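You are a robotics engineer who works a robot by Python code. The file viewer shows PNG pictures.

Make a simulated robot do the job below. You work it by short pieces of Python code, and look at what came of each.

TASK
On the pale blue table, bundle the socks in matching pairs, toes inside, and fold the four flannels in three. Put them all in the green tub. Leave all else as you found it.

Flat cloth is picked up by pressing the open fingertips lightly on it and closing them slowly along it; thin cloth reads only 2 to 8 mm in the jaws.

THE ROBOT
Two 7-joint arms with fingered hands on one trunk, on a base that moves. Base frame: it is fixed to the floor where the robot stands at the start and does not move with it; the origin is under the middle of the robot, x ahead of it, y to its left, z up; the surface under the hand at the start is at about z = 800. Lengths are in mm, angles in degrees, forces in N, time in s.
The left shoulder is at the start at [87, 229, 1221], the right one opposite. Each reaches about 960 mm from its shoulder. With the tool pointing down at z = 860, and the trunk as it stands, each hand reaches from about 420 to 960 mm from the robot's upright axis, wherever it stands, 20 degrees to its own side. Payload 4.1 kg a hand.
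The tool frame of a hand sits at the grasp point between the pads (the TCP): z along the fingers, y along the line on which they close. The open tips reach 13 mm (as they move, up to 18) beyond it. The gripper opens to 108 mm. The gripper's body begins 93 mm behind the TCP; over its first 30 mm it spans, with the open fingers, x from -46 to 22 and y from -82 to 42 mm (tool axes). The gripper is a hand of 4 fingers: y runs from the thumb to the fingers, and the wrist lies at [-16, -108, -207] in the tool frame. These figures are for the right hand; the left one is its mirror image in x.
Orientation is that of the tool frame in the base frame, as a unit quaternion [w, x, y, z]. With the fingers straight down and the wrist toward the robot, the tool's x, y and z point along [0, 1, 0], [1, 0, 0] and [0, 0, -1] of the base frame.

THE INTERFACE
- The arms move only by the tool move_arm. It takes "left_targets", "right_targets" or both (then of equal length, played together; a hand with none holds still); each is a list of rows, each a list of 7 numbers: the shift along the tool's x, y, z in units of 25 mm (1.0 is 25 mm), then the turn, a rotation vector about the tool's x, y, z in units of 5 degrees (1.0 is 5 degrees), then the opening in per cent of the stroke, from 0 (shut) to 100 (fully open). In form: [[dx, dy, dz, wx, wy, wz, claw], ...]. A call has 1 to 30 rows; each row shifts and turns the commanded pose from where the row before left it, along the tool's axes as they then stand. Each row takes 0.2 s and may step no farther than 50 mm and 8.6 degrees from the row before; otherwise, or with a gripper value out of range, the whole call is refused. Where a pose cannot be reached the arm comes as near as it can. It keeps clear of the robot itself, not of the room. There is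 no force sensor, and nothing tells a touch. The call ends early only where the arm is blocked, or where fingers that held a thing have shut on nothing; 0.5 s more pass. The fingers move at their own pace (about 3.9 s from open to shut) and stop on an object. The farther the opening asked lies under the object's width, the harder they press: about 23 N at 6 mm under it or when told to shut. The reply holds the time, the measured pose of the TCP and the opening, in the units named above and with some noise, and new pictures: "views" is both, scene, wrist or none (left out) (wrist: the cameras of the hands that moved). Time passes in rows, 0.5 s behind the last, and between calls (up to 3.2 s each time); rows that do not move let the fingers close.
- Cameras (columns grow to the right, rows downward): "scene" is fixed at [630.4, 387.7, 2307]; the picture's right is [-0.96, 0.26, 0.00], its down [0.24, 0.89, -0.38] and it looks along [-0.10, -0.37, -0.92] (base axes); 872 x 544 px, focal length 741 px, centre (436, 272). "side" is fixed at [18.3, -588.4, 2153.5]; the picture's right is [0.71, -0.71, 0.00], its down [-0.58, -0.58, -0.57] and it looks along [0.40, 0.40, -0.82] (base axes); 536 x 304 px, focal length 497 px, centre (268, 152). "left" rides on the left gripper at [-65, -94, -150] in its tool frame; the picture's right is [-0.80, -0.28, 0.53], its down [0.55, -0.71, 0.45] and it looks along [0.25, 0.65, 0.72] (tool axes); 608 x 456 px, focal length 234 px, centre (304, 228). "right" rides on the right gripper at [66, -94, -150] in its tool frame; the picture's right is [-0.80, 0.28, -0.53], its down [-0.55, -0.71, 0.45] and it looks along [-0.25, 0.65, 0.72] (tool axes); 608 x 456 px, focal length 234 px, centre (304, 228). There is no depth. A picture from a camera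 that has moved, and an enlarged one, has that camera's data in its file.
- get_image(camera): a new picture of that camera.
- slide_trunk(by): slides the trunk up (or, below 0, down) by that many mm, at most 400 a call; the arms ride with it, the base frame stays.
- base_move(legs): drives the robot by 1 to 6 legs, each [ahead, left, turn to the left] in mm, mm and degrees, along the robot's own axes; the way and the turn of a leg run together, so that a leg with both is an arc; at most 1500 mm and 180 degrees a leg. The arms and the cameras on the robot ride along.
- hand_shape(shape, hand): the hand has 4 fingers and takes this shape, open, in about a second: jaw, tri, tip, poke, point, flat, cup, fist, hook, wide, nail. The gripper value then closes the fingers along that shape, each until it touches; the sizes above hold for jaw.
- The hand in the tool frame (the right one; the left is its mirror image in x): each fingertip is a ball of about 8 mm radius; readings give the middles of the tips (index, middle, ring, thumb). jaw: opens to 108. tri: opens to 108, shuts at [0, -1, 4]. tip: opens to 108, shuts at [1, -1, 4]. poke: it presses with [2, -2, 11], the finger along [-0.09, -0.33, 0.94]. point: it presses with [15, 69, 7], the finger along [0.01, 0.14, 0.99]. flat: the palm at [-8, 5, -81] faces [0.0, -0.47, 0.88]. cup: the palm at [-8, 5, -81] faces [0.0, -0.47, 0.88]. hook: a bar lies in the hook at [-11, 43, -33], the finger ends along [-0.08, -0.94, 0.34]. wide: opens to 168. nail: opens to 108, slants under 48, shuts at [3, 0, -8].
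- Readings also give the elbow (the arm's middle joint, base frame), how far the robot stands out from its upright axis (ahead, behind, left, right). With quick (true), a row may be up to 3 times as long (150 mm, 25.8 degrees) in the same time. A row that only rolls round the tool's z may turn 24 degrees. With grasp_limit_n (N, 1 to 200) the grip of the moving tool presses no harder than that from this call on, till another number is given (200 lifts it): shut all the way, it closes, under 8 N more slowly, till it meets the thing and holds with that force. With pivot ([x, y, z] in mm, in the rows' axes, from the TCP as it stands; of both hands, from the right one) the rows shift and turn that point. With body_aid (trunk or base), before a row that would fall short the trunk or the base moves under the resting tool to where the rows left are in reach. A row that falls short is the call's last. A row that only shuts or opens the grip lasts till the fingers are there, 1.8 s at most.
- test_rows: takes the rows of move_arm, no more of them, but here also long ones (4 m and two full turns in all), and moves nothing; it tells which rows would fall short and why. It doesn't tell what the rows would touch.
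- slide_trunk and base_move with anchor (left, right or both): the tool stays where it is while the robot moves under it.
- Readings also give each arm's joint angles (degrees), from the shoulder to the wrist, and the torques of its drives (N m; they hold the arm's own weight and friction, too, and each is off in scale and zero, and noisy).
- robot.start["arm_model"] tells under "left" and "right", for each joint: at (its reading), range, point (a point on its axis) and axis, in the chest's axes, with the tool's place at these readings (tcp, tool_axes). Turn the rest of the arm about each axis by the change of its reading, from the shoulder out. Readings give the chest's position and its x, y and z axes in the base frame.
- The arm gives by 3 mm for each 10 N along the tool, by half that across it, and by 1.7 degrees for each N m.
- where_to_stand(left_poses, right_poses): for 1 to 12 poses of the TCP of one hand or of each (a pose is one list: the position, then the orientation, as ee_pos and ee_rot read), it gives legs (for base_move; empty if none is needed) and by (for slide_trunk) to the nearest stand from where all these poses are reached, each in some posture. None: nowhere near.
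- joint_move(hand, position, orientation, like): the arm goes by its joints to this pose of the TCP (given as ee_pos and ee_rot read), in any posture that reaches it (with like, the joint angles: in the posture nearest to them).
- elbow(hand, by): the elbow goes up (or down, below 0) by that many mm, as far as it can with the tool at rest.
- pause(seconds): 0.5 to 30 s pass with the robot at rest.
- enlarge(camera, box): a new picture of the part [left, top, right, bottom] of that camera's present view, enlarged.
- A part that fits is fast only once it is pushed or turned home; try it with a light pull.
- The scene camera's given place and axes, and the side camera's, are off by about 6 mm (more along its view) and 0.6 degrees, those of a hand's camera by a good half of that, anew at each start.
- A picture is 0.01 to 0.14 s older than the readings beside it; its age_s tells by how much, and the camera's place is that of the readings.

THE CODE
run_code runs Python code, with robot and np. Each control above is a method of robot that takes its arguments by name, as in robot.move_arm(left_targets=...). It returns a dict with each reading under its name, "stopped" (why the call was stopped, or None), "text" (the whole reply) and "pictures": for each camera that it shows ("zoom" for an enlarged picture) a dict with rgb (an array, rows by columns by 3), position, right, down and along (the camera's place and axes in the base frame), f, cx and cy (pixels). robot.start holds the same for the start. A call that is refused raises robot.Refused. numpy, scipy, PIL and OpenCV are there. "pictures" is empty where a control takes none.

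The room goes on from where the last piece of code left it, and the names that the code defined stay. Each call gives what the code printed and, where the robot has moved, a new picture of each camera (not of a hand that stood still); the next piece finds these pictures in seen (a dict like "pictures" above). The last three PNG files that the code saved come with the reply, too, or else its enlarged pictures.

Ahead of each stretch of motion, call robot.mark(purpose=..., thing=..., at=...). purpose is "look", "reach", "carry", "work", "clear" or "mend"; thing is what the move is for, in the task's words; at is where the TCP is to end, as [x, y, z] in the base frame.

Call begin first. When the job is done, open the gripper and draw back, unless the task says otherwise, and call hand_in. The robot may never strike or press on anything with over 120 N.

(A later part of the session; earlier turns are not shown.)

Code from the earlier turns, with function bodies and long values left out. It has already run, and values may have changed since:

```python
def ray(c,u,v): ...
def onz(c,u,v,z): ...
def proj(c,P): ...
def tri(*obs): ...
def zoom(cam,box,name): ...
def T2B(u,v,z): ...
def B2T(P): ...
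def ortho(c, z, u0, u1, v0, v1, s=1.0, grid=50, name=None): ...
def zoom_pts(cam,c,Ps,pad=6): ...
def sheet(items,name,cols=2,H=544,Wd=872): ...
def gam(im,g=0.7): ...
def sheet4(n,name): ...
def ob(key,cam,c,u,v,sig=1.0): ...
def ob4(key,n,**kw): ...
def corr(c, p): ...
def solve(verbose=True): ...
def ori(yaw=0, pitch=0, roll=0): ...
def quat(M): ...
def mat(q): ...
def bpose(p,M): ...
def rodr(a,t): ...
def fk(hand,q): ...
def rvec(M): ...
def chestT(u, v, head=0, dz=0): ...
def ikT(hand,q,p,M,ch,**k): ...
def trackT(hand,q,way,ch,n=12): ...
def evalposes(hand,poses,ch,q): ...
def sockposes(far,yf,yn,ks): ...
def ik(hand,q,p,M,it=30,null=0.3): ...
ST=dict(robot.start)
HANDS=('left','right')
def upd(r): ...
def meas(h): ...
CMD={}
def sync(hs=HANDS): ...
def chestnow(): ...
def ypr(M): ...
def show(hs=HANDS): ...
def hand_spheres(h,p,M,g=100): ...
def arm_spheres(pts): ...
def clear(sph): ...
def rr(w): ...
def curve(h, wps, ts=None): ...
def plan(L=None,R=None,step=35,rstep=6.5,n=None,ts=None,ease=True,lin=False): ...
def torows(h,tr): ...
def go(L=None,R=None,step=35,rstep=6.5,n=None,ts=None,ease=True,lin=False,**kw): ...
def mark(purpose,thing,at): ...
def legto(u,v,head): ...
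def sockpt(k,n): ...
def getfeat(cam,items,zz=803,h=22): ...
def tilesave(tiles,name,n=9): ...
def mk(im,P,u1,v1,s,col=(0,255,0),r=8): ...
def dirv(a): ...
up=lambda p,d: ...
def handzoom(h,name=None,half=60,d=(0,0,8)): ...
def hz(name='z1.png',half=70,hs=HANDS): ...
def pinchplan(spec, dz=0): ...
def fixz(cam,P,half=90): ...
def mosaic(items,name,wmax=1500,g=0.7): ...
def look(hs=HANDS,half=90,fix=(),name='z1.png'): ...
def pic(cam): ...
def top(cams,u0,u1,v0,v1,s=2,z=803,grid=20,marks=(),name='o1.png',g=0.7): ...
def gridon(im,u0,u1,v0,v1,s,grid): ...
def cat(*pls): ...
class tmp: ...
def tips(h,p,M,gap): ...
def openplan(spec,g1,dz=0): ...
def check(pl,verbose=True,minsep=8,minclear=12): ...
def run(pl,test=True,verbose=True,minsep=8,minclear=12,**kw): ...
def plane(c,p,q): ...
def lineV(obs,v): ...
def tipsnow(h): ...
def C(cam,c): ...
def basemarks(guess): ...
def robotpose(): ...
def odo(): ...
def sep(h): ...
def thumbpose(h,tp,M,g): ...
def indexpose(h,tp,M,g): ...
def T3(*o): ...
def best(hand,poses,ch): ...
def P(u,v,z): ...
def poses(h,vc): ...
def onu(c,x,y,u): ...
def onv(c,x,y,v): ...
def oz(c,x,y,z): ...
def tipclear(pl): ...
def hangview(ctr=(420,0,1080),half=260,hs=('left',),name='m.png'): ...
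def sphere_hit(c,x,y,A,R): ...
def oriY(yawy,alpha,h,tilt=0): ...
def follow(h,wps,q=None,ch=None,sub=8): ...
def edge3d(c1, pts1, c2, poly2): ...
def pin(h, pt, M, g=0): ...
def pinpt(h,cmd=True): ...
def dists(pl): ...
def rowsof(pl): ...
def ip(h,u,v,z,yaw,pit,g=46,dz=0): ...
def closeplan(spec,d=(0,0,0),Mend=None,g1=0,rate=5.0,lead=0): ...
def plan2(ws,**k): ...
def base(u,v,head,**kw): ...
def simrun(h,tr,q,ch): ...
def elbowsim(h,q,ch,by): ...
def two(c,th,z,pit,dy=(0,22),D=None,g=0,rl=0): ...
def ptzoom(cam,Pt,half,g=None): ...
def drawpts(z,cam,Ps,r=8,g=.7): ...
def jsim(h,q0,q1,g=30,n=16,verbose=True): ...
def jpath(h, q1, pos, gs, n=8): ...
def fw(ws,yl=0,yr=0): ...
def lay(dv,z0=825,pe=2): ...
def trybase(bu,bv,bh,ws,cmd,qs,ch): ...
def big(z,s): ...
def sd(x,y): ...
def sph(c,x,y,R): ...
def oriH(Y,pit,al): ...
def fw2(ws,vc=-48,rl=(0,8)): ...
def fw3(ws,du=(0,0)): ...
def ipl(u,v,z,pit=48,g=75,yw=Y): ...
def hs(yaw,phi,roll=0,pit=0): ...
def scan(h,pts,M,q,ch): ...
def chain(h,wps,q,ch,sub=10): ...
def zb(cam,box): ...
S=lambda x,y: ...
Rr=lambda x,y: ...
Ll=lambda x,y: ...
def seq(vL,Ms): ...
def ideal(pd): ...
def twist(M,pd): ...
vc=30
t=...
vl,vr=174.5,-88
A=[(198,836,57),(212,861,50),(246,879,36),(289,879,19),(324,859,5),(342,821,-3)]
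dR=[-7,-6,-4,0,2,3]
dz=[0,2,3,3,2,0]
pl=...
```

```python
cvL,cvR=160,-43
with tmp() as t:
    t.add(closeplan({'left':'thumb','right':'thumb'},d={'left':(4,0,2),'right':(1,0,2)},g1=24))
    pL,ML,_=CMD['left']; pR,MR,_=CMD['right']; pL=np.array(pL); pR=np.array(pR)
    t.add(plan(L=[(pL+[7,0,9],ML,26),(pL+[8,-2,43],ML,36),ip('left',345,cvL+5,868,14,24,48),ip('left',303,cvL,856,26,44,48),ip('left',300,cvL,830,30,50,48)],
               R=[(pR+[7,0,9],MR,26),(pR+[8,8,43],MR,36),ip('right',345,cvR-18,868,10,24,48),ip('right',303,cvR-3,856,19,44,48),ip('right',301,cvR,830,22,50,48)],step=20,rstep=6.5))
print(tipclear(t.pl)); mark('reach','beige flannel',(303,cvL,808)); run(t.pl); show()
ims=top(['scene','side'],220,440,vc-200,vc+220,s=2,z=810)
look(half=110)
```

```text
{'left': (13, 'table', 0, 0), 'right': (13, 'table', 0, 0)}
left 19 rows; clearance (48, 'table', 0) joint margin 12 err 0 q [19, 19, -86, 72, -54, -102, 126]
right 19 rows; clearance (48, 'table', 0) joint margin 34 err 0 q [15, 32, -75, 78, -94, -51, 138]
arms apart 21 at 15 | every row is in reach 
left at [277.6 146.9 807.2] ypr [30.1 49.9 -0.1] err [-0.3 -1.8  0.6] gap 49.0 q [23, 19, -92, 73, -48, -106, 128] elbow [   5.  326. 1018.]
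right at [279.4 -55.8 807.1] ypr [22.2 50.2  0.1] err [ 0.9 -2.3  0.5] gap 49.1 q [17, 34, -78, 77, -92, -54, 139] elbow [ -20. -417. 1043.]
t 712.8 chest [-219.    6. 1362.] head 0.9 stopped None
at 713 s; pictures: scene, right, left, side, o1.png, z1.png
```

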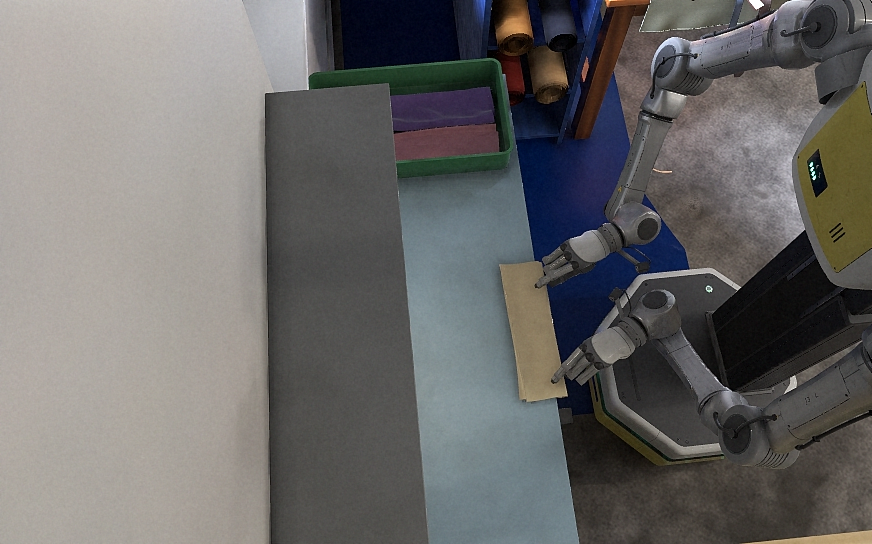

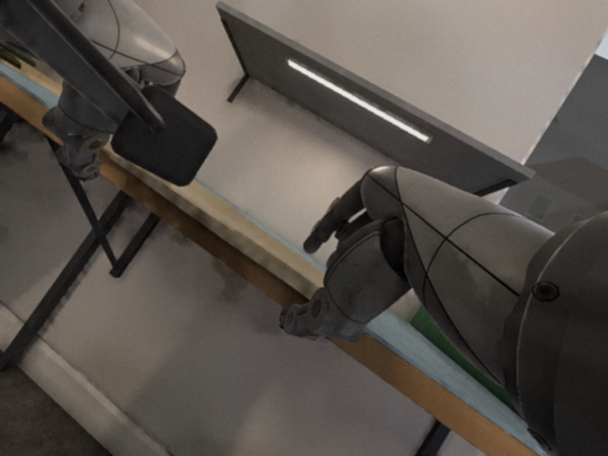

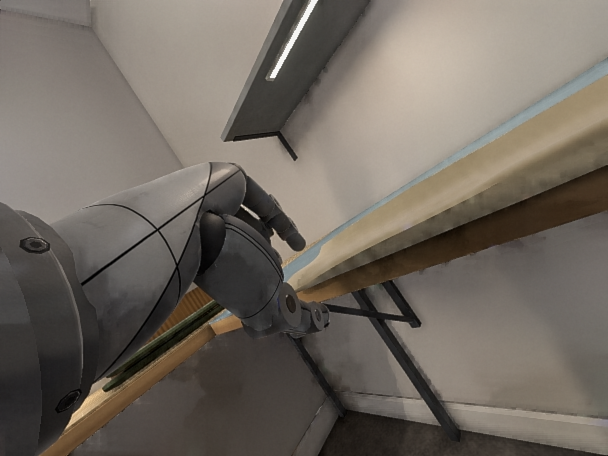

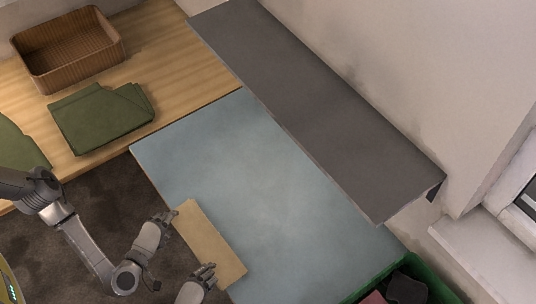

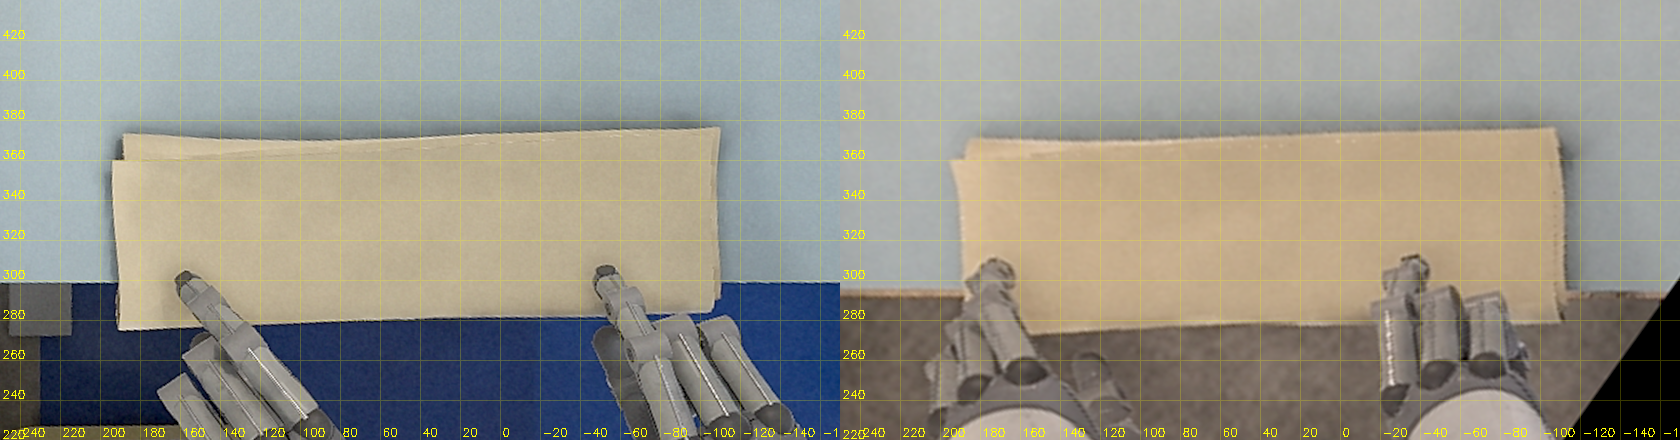

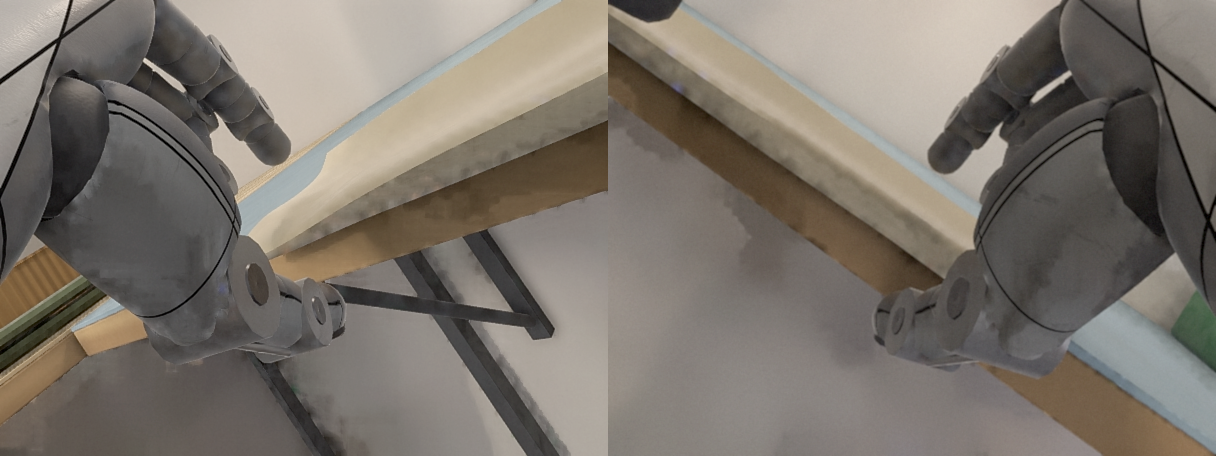

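```python
with tmp() as t:
    t.add(plan(L=[ip('left',303,cvL,808.5,30,50,48)],R=[ip('right',306.5,cvR,808.5,22,50,48)],n=4))
    t.add(plan(L=[ip('left',302,cvL,808.3,30,50,42)],R=[ip('right',301.8,cvR,808.3,22,50,42)],n=2,ease=False))
    t.add(closeplan({'left':'index','right':'index'},d=(-3,0,.8),lead=1))
run(t.pl); show(); print(sep('left'),sep('right'),pinpt('left').round(1),pinpt('right').round(1))
ims=top(['scene','side'],220,440,vc-200,vc+220,s=2,z=810)
look(half=70)
```

```text
left 16 rows; clearance (32, 'table', 3) joint margin 11 err 0 q [12, 17, -71, 70, -67, -91, 122]
right 16 rows; clearance (27, 'table', 3) joint margin 30 err 0 q [18, 31, -77, 76, -91, -53, 138]
arms apart 24 at 0 | every row is in reach 
left at [290.2 153.8 806.4] ypr [30.1 50.  -0.1] err [-0.5 -2.9  1.6] gap 0.0 q [20, 19, -86, 71, -53, -102, 126] elbow [  -9.  328. 1013.]
right at [292.2 -50.3 805.5] ypr [22.2 50.2  0.1] err [ 1.1 -2.8  0.7] gap 12.8 q [18, 32, -78, 76, -92, -53, 140] elbow [ -12. -409. 1041.]
t 716.5 chest [-220.    5. 1362.] head 0.9 stopped None
20.8 17.8 [293.6 157.1 802.5] [293.2 -45.5 802.5]
at 717 s; pictures: scene, right, left, side, o1.png, z1.png
```

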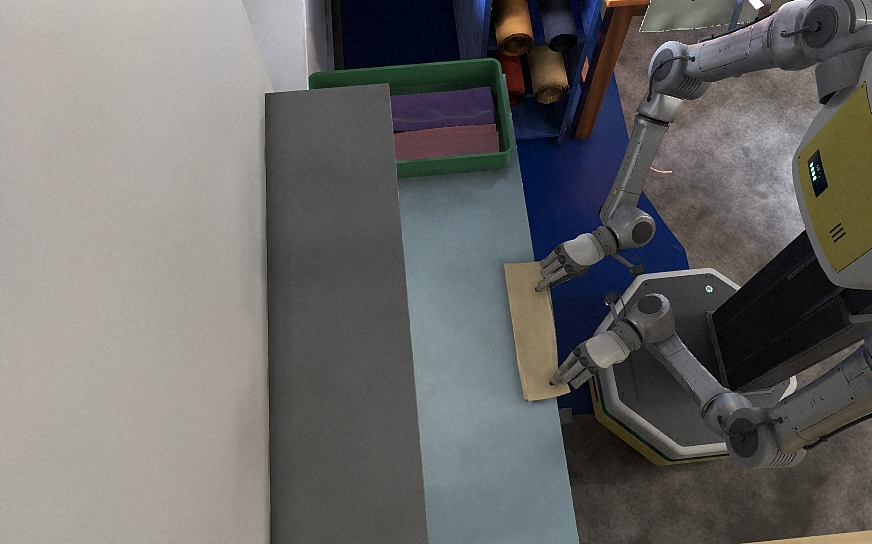

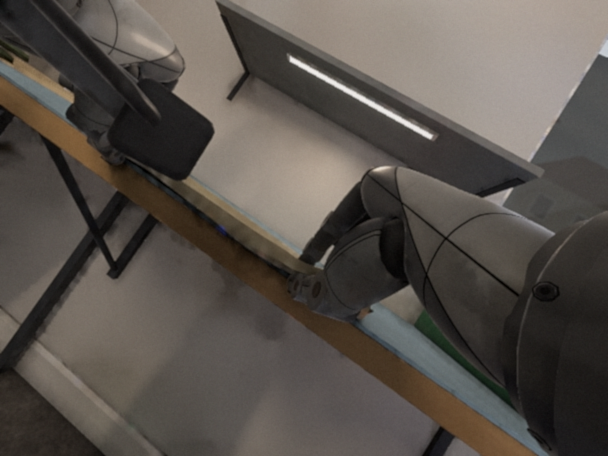

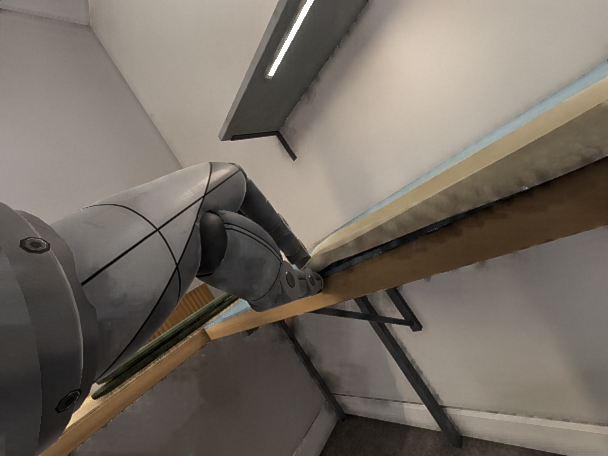

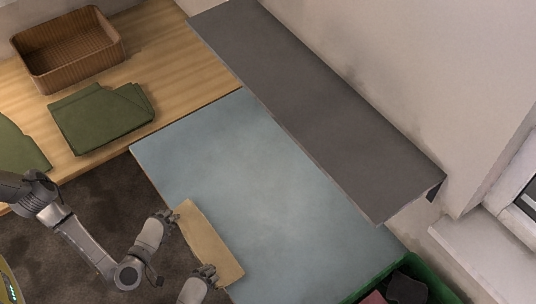

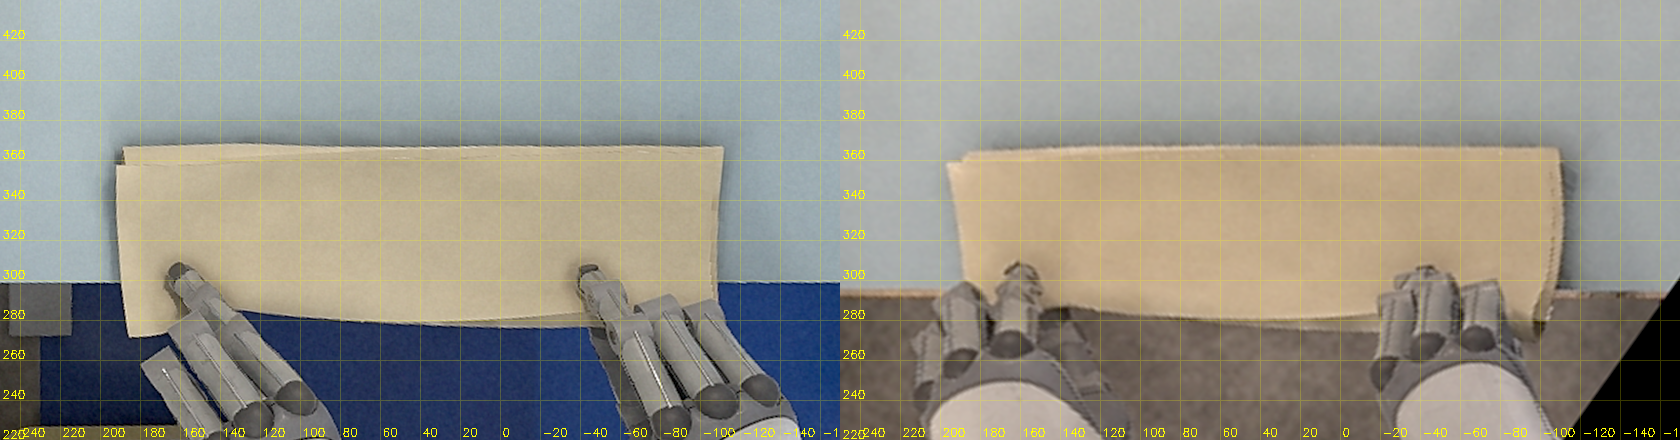

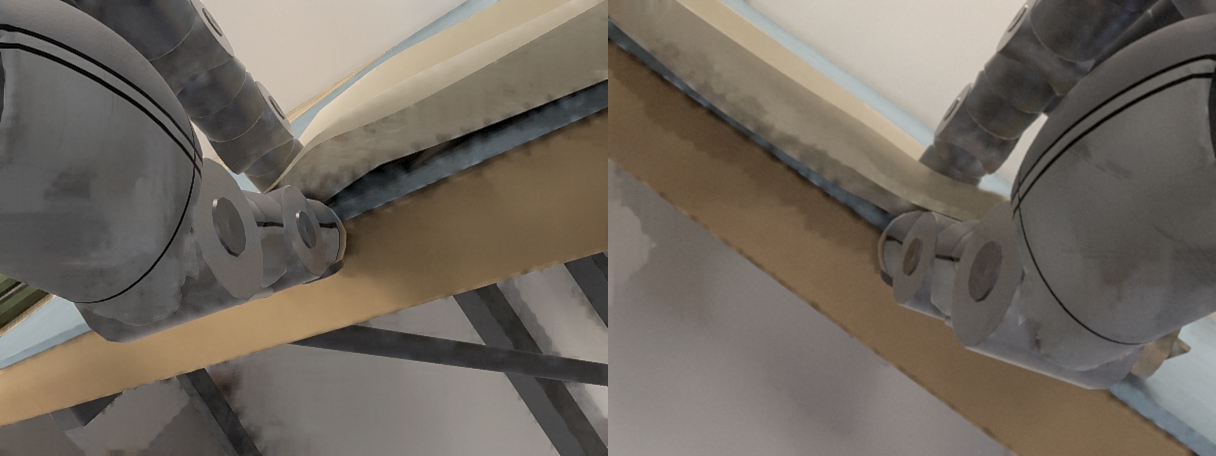

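```python
upd(robot.pause(seconds=0.5)); show(); print(sep('left'),sep('right'),tipsnow('right').round(1),tipsnow('left').round(1))
look(half=60)
ims=top(['scene'],300,790,-620,-320,s=2,z=815)
```

```text
left at [290.4 154.  807.4] ypr [30.  50.1 -0.2] err [-0.3 -2.7  2.6] gap 0.0 q [20, 19, -86, 71, -53, -102, 126] elbow [  -8.  328. 1013.]
right at [292.2 -50.1 805.8] ypr [22.2 50.2  0.1] err [ 1.1 -2.6  1. ] gap 11.4 q [18, 32, -78, 76, -92, -53, 140] elbow [ -12. -409. 1041.]
t 717.5 chest [-220.    5. 1362.] head 0.9 stopped None
18.5 16.8 [[298.5 -45.5 811. ]
 [249.1 -77.6 843.7]
 [248.7 -97.3 846.7]
 [288.3 -51.5 799.2]] [[299.6 157.9 810.9]
 [243.2 137.3 843.8]
 [227.9 149.4 846.8]
 [287.4 151.4 798.6]]
at 717 s; pictures: scene, side, z1.png, o1.png
```

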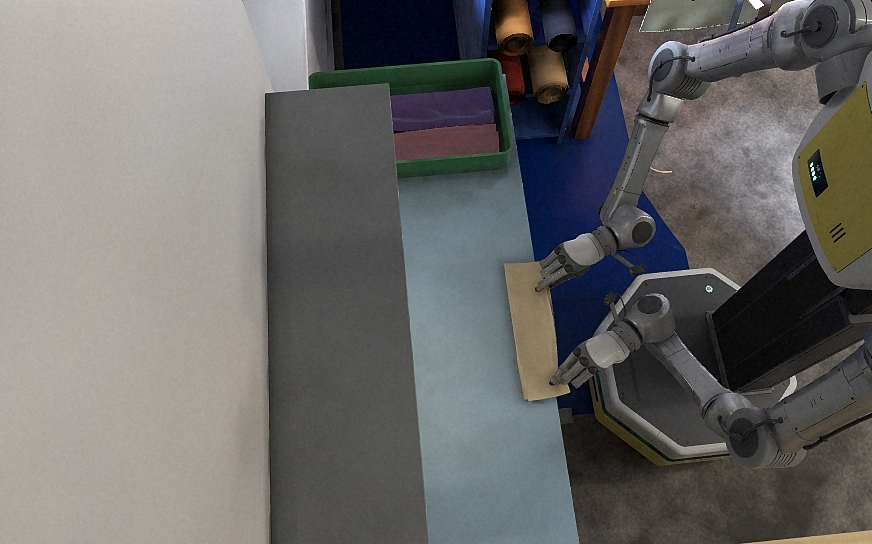

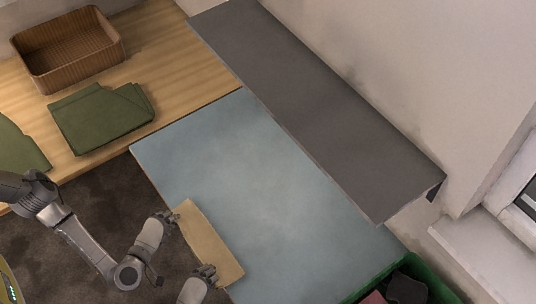

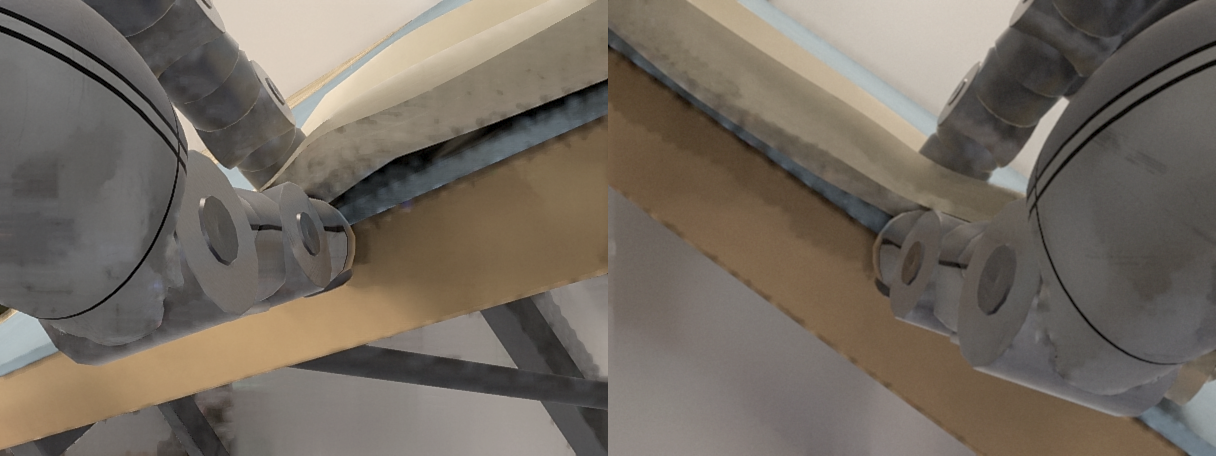

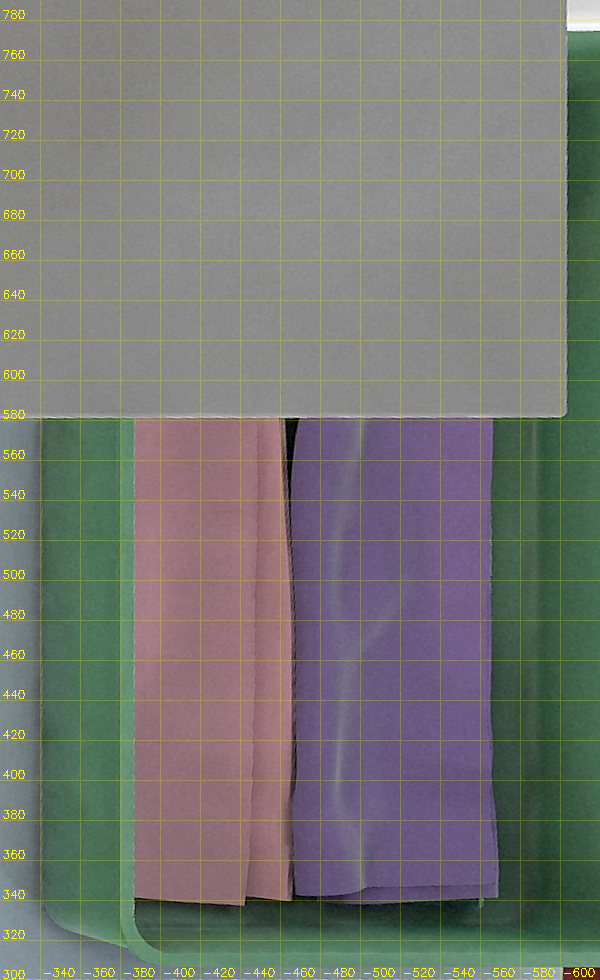

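```python
a,b=pinpt('left'),pinpt('right'); DD=float(np.linalg.norm(a-b)); c0=(a+b)/2; print(DD,c0); K=dict(dy=(28,24),rl=10)
pl=plan2([two((c0[0]-2,c0[1]),0,811,50,dy=(30,22)),two((318,48),-2,868,42,dy=(30,22)),two((365,20),-10,942,32,dy=(29,23),rl=5),two((405,-11),-18,988,26,**K)],step=24)
print(tipclear(pl),min(dists(pl)),max(dists(pl)))
mark('carry','beige flannel',(503,-400,840)); run(pl); show(); print(sep('left'),sep('right'))
cs=hangview(ctr=(405,-11,950),half=170,hs=('left','right'))
```

```text
202.578965864917 [293.35733625  55.79666226 802.52699382]
{'left': (3, 'table', 0, 1), 'right': (4, 'table', 0, 1)} 202 203
left 13 rows; clearance (44, 'table', 0) joint margin 14 err 0 q [34, 19, -60, 97, -24, -89, 74]
right 13 rows; clearance (43, 'table', 0) joint margin 27 err 0 q [26, 39, -62, 117, -20, -70, 77]
arms apart 22 at 12 | every row is in reach 
left at [434.2  83.5 992.4] ypr [14.4 26.8  7.8] err [-0.5 -2.   1.1] gap 0.0 q [39, 22, -67, 98, -20, -93, 81] elbow [ 115.  330. 1090.]
right at [ 372.5 -111.   991.9] ypr [ 6.1 26.4  0. ] err [ 0.2 -2.4  0.8] gap 10.7 q [28, 42, -66, 118, -21, -70, 82] elbow [  50. -457. 1107.]
t 720.7 chest [-218.    6. 1362.] head 0.9 stopped None
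16.6 17.1
[(0, 0), (872, 0), (0, 544), (608, 544)]
at 721 s; pictures: scene, right, left, side, m.png
```

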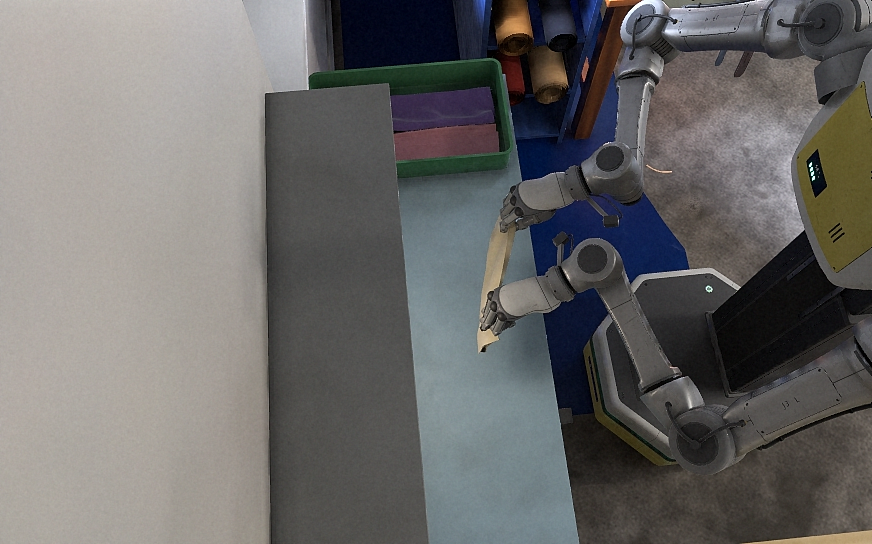

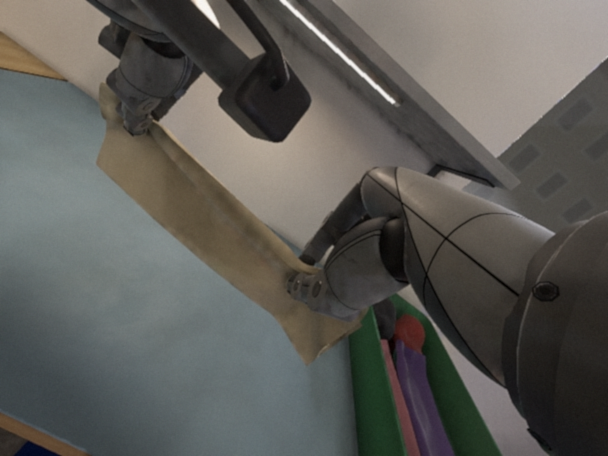

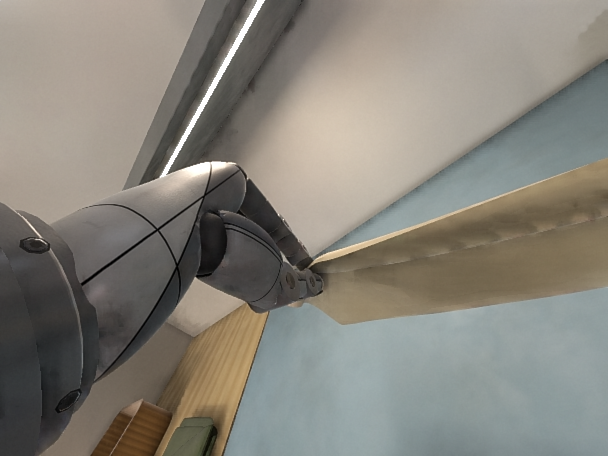

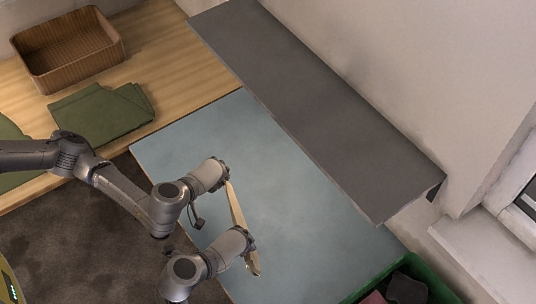

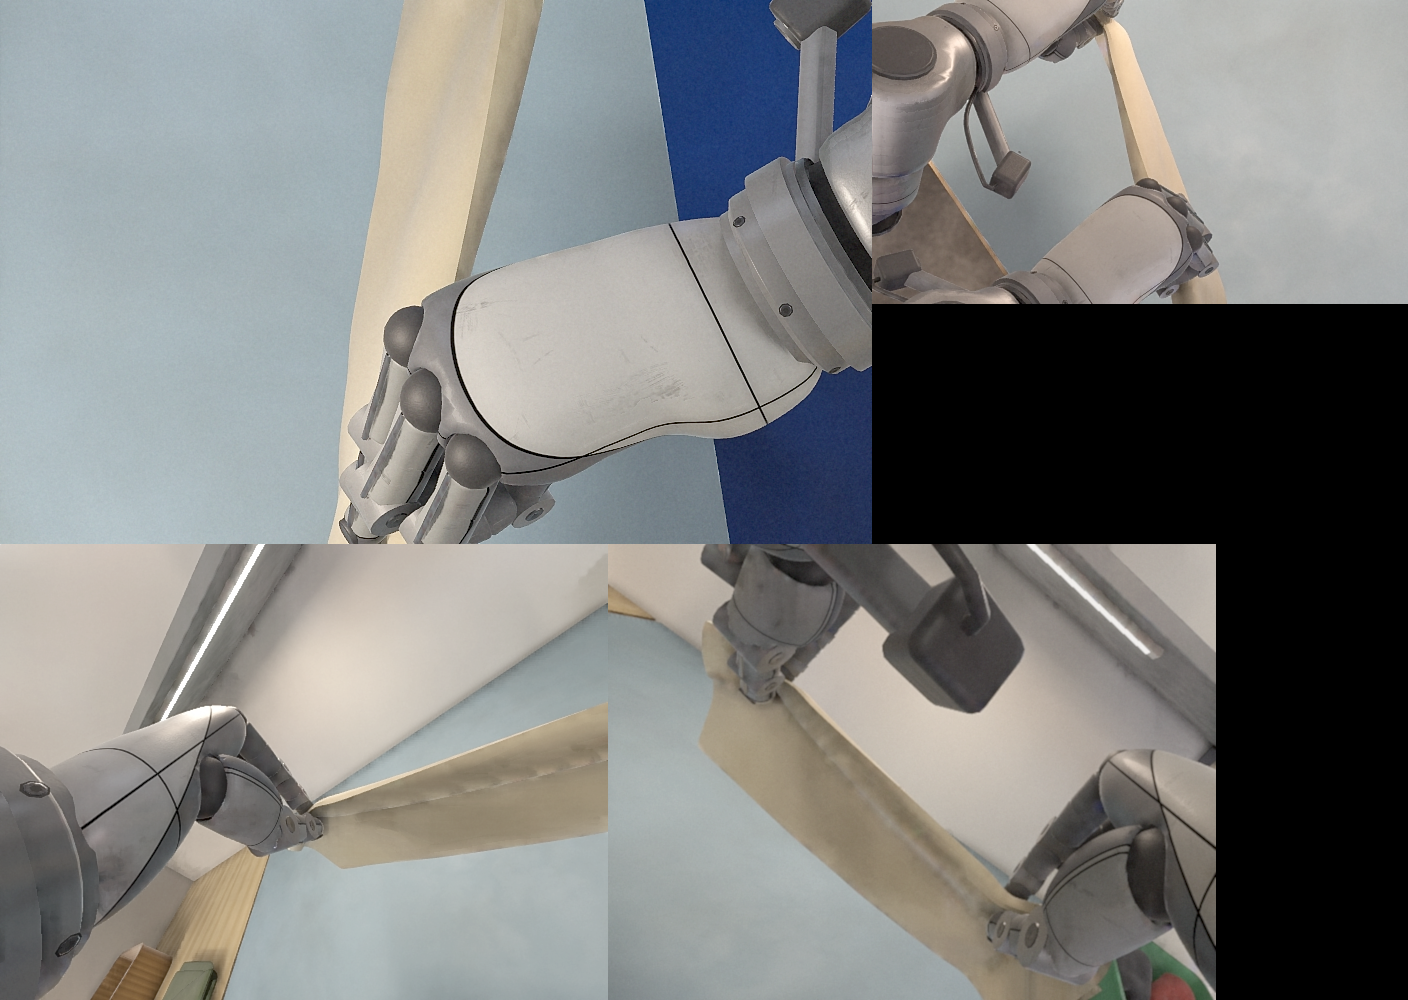

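```python
ws=[two((430,-444),-76,986,21,**K),two((502,-450),-90,975,16,**K),two((503,-451),-90,934,12,**K),two((503,-449),-90,904,9,**K),two((503,-436),-90,878,4,**K),two((503,-418),-90,857,-1,**K),two((503,-401),-90,840,-4,**K)]
trybase(-115,-34,-40,ws,{h:list(CMD[h]) for h in HANDS},{h:np.array(ST[h+'_joint angles']) for h in HANDS},chestnow())
base(-115,-34,-40); print(pinpt('left').round(),pinpt('right').round(),sep('left'),sep('right'))
```

```text
base -115 -34 -40 after [[438.0, -396.0, 987.0], [265.0, -501.0, 987.0]]
   left 14 ((21, 'shelf', 7), 26, 0, [413.0, -39.0, 1185.0], [56, 28, -79, 56, 42, -38, 36]) (24, 'tubL', 13)
   right 14 ((117, 'tubN', 13), 17, 0, [14.0, -373.0, 1066.0], [38, -1, -56, 66, -2, -86, 89]) (23, 'tubL', 13)
   {'left': (32, 'table', 13, 0), 'right': (32, 'table', 13, 0)} 202 203
left at [ 430.2 -400.9  993.1] ypr [-26.7  26.8   8. ] err [0. 0. 0.] gap 0.0 q [39, 22, -67, 98, -19, -92, 81] elbow [ 355.   -3. 1091.]
right at [ 256.2 -506.9  992.1] ypr [-35.2  26.    0.1] err [0. 0. 0.] gap 10.7 q [28, 42, -66, 117, -20, -70, 82] elbow [-208. -554. 1107.]
t 724.2 chest [-118.  -31. 1362.] head -40.3 stopped None
[ 431. -402.  990.] [ 258. -507.  989.] 16.3 17.1
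at 724 s; pictures: scene, right, left, side
```

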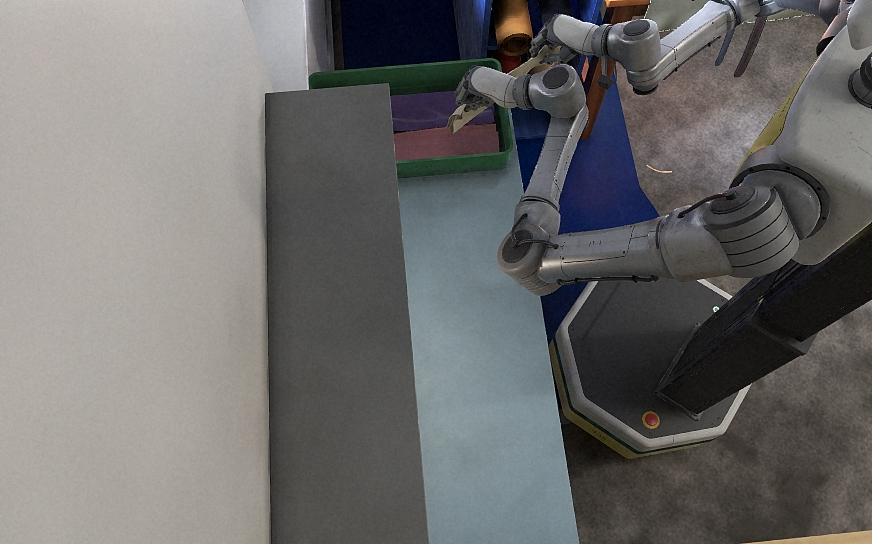

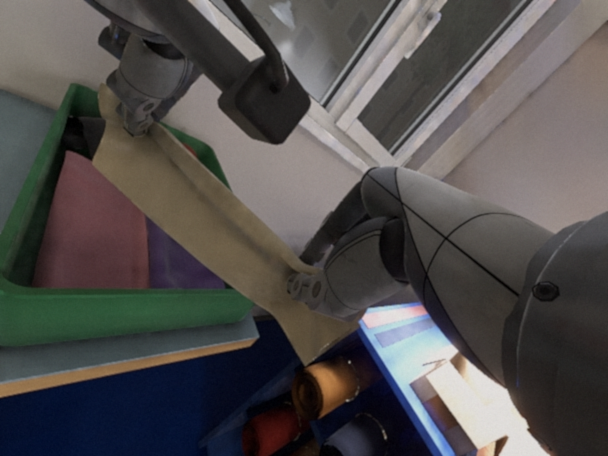

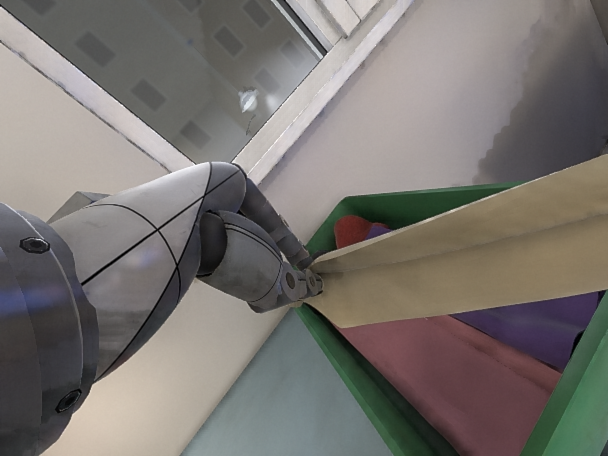

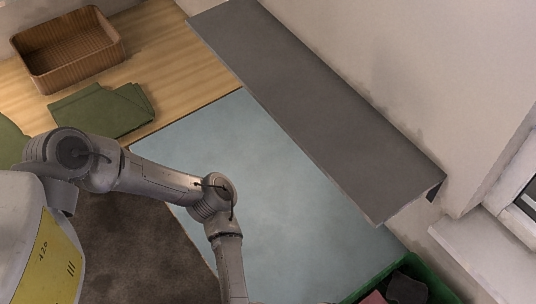

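```python
pl=plan2([two((430,-446),-76,986,21,**K),two((500,-450),-90,972,16,**K),two((503,-451),-90,934,12,**K)],step=24); print(tipclear(pl),min(dists(pl)),max(dists(pl)))
run(pl); show(); print(sep('left'),sep('right'))
ims=top(['scene','right','left'],300,700,-600,-320,s=2,z=815)
```

```text
{'left': (95, 'tubL', 10, 1), 'right': (69, 'tubN', 10, 1)} 202 203
left 11 rows; clearance (22, 'shelf', 8) joint margin 26 err 0 q [54, 32, -70, 67, 21, -36, 51]
right 11 rows; clearance (91, 'tubN', 10) joint margin 18 err 0 q [41, 3, -58, 76, -13, -93, 89]
arms apart 19 at 6 | every row is in reach 
left at [ 605.5 -450.1  936.3] ypr [-60.   12.6   9.4] err [ 1.2  0.  -1.3] gap 0.0 q [54, 32, -71, 68, 20, -37, 52] elbow [ 428.  -12. 1185.]
right at [ 401.4 -450.   937.6] ypr [-66.1  12.1  -0.1] err [1.  0.8 0.2] gap 10.5 q [41, 5, -60, 78, -11, -93, 90] elbow [   7. -416. 1080.]
t 727.6 chest [-116.  -31. 1363.] head -40.3 stopped None
16.3 17.1
at 728 s; pictures: scene, right, left, side, o1.png
```

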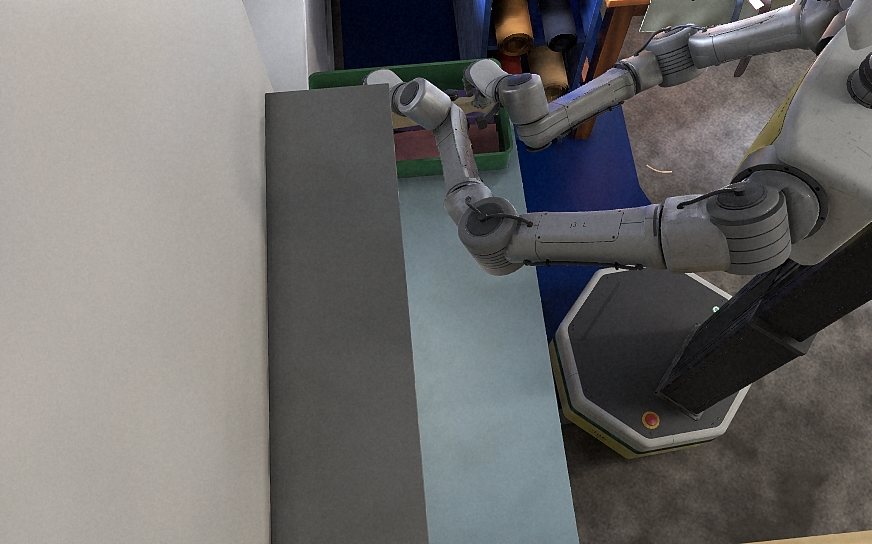

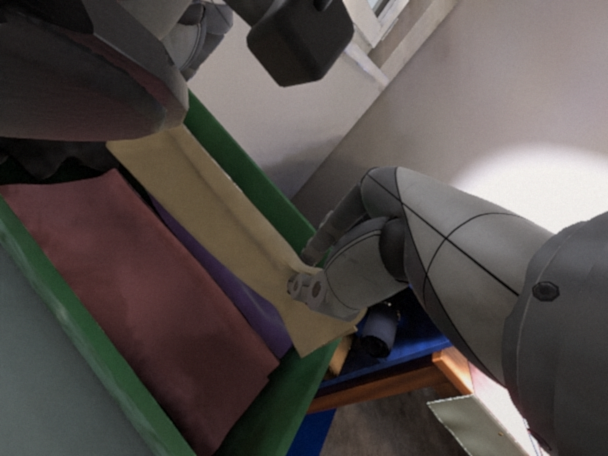

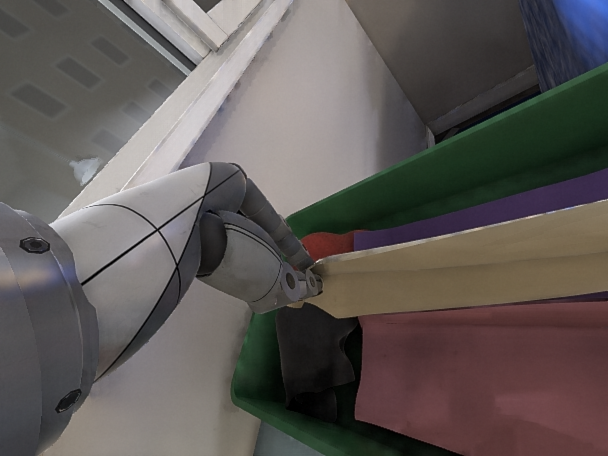

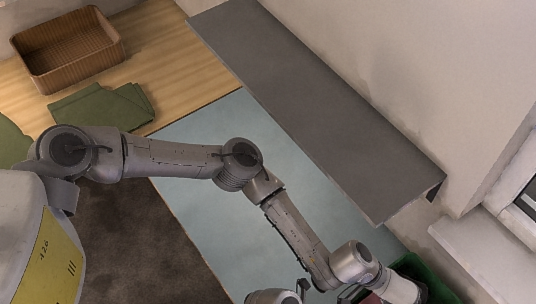

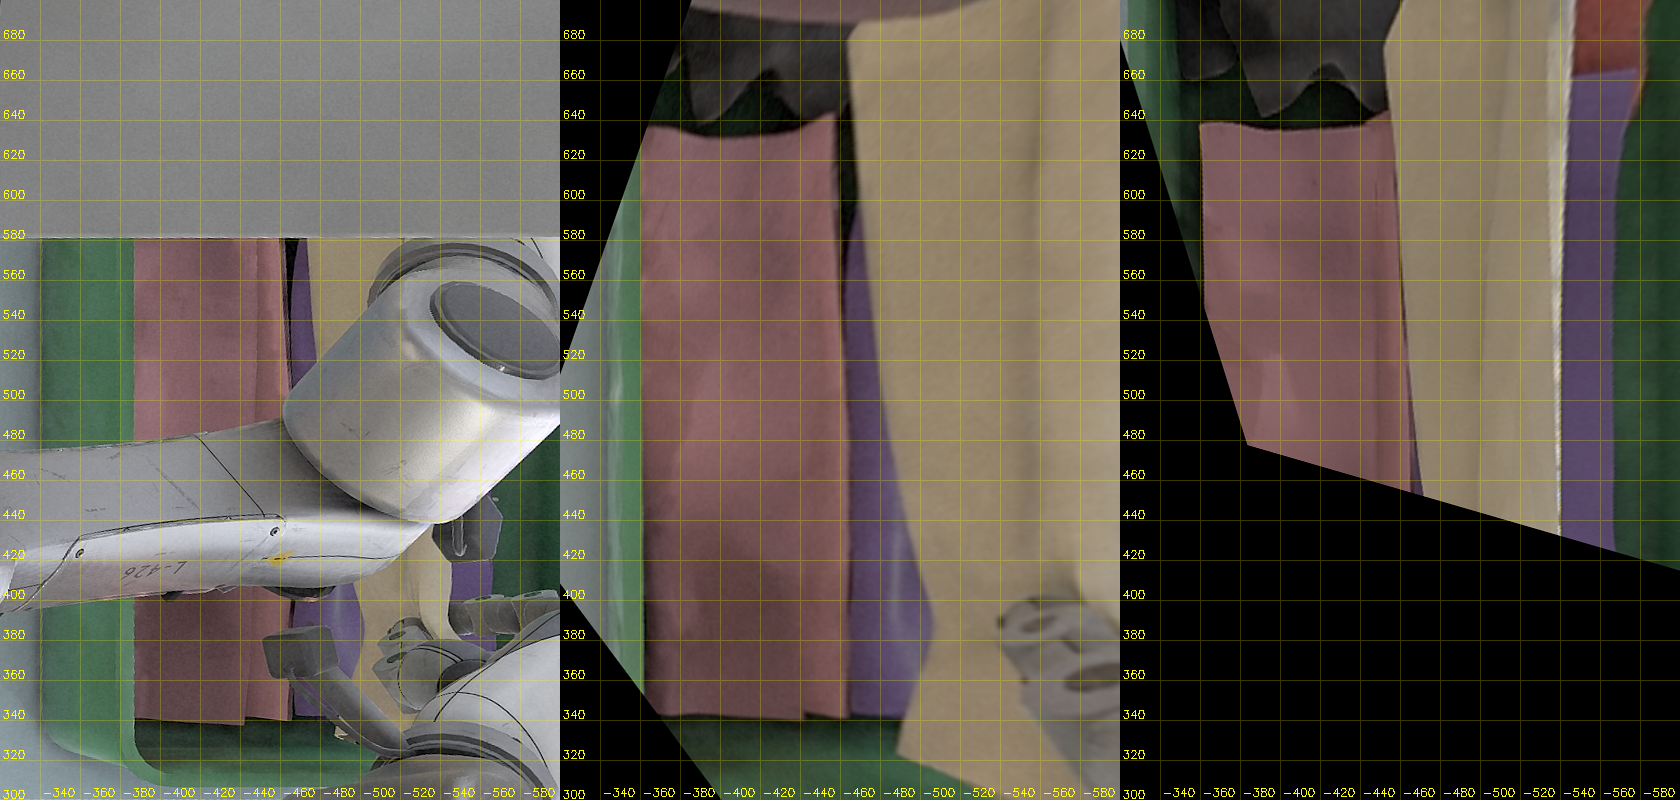

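```python
cL,cR,cS=pic('left'),pic('right'),pic('scene')
print('far',T3((cL,337,318),(cR,107,144)))
for z in(855,860,865,870): print(z,oz(cL,337,318,z),oz(cR,302,356,z),oz(cR,278,312,z),oz(cR,200,245,z),oz(cL,600,291,z))
look(half=130)
```

```text
far (array([ 638., -441.,  858.]), [0.4, 0.4])
855 [ 641.2 -442.   855. ] [ 338.2 -462.2  855. ] [ 386.2 -474.2  855. ] [ 492.9 -452.6  855. ] [ 457.3 -457.6  855. ]
860 [ 636.8 -440.6  860. ] [ 339.9 -458.6  860. ] [ 386.8 -470.3  860. ] [ 491.  -449.2  860. ] [ 457.6 -455.8  860. ]
865 [ 632.4 -439.2  865. ] [ 341.7 -455.   865. ] [ 387.4 -466.4  865. ] [ 489.1 -445.9  865. ] [ 457.8 -454.   865. ]
870 [ 627.9 -437.8  870. ] [ 343.4 -451.4  870. ] [ 388.1 -462.5  870. ] [ 487.2 -442.5  870. ] [ 458.1 -452.2  870. ]
at 728 s; pictures: z1.png
```

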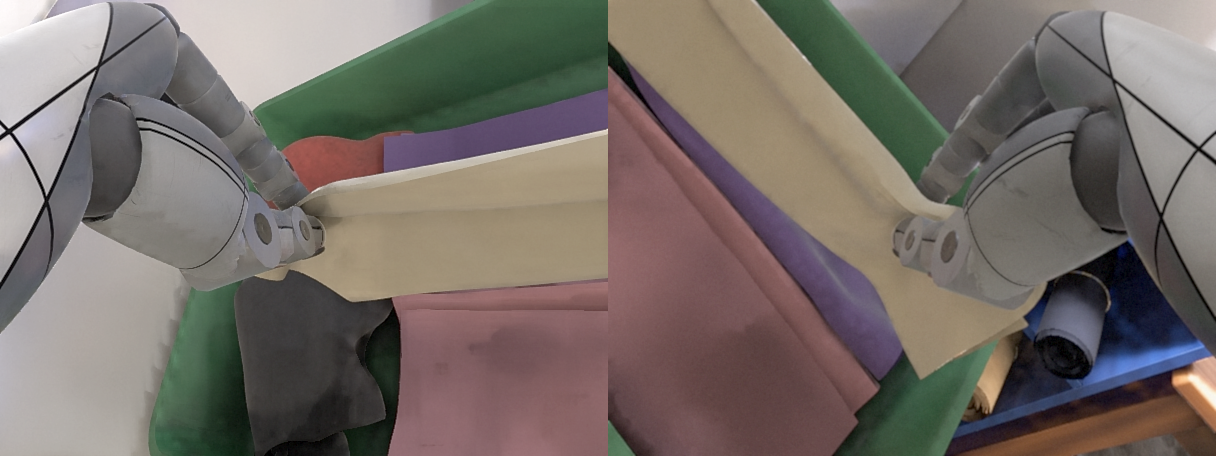

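```python
pl=plan2([two((503,-456),-93.5,902,9,**K),two((503,-443),-92.5,879,4,**K),two((503,-423),-91,858,-1,**K),two((503,-402),-90,840,-4,**K)],step=15); print(tipclear(pl),min(dists(pl)),max(dists(pl)))
run(pl); show(); print(sep('left'),sep('right'))
ims=top(['scene','right','left'],300,700,-600,-320,s=2,z=822)
look(half=130)
```

```text
{'left': (32, 'table', 9, 0), 'right': (32, 'table', 9, 0)} 203 203
left 10 rows; clearance (25, 'tubL', 9) joint margin 50 err 0 q [56, 28, -79, 55, 44, -37, 35]
right 10 rows; clearance (24, 'tubL', 9) joint margin 21 err 0 q [40, -2, -58, 64, 0, -85, 90]
arms apart 22 at 1 | every row is in reach 
left at [ 605.7 -401.3  842.4] ypr [-62.5  -4.1  10. ] err [ 0.9  0.7 -1.2] gap 0.0 q [57, 28, -81, 56, 43, -37, 38] elbow [ 417.  -44. 1186.]
right at [ 401.2 -401.9  843.6] ypr [-65.7  -4.1  -0.1] err [0.4 0.8 0.1] gap 10.4 q [39, -1, -58, 65, 0, -85, 90] elbow [  17. -378. 1070.]
t 730.7 chest [-116.  -30. 1362.] head -40.3 stopped None
16.3 17.1
at 731 s; pictures: scene, right, left, side, o1.png, z1.png
```

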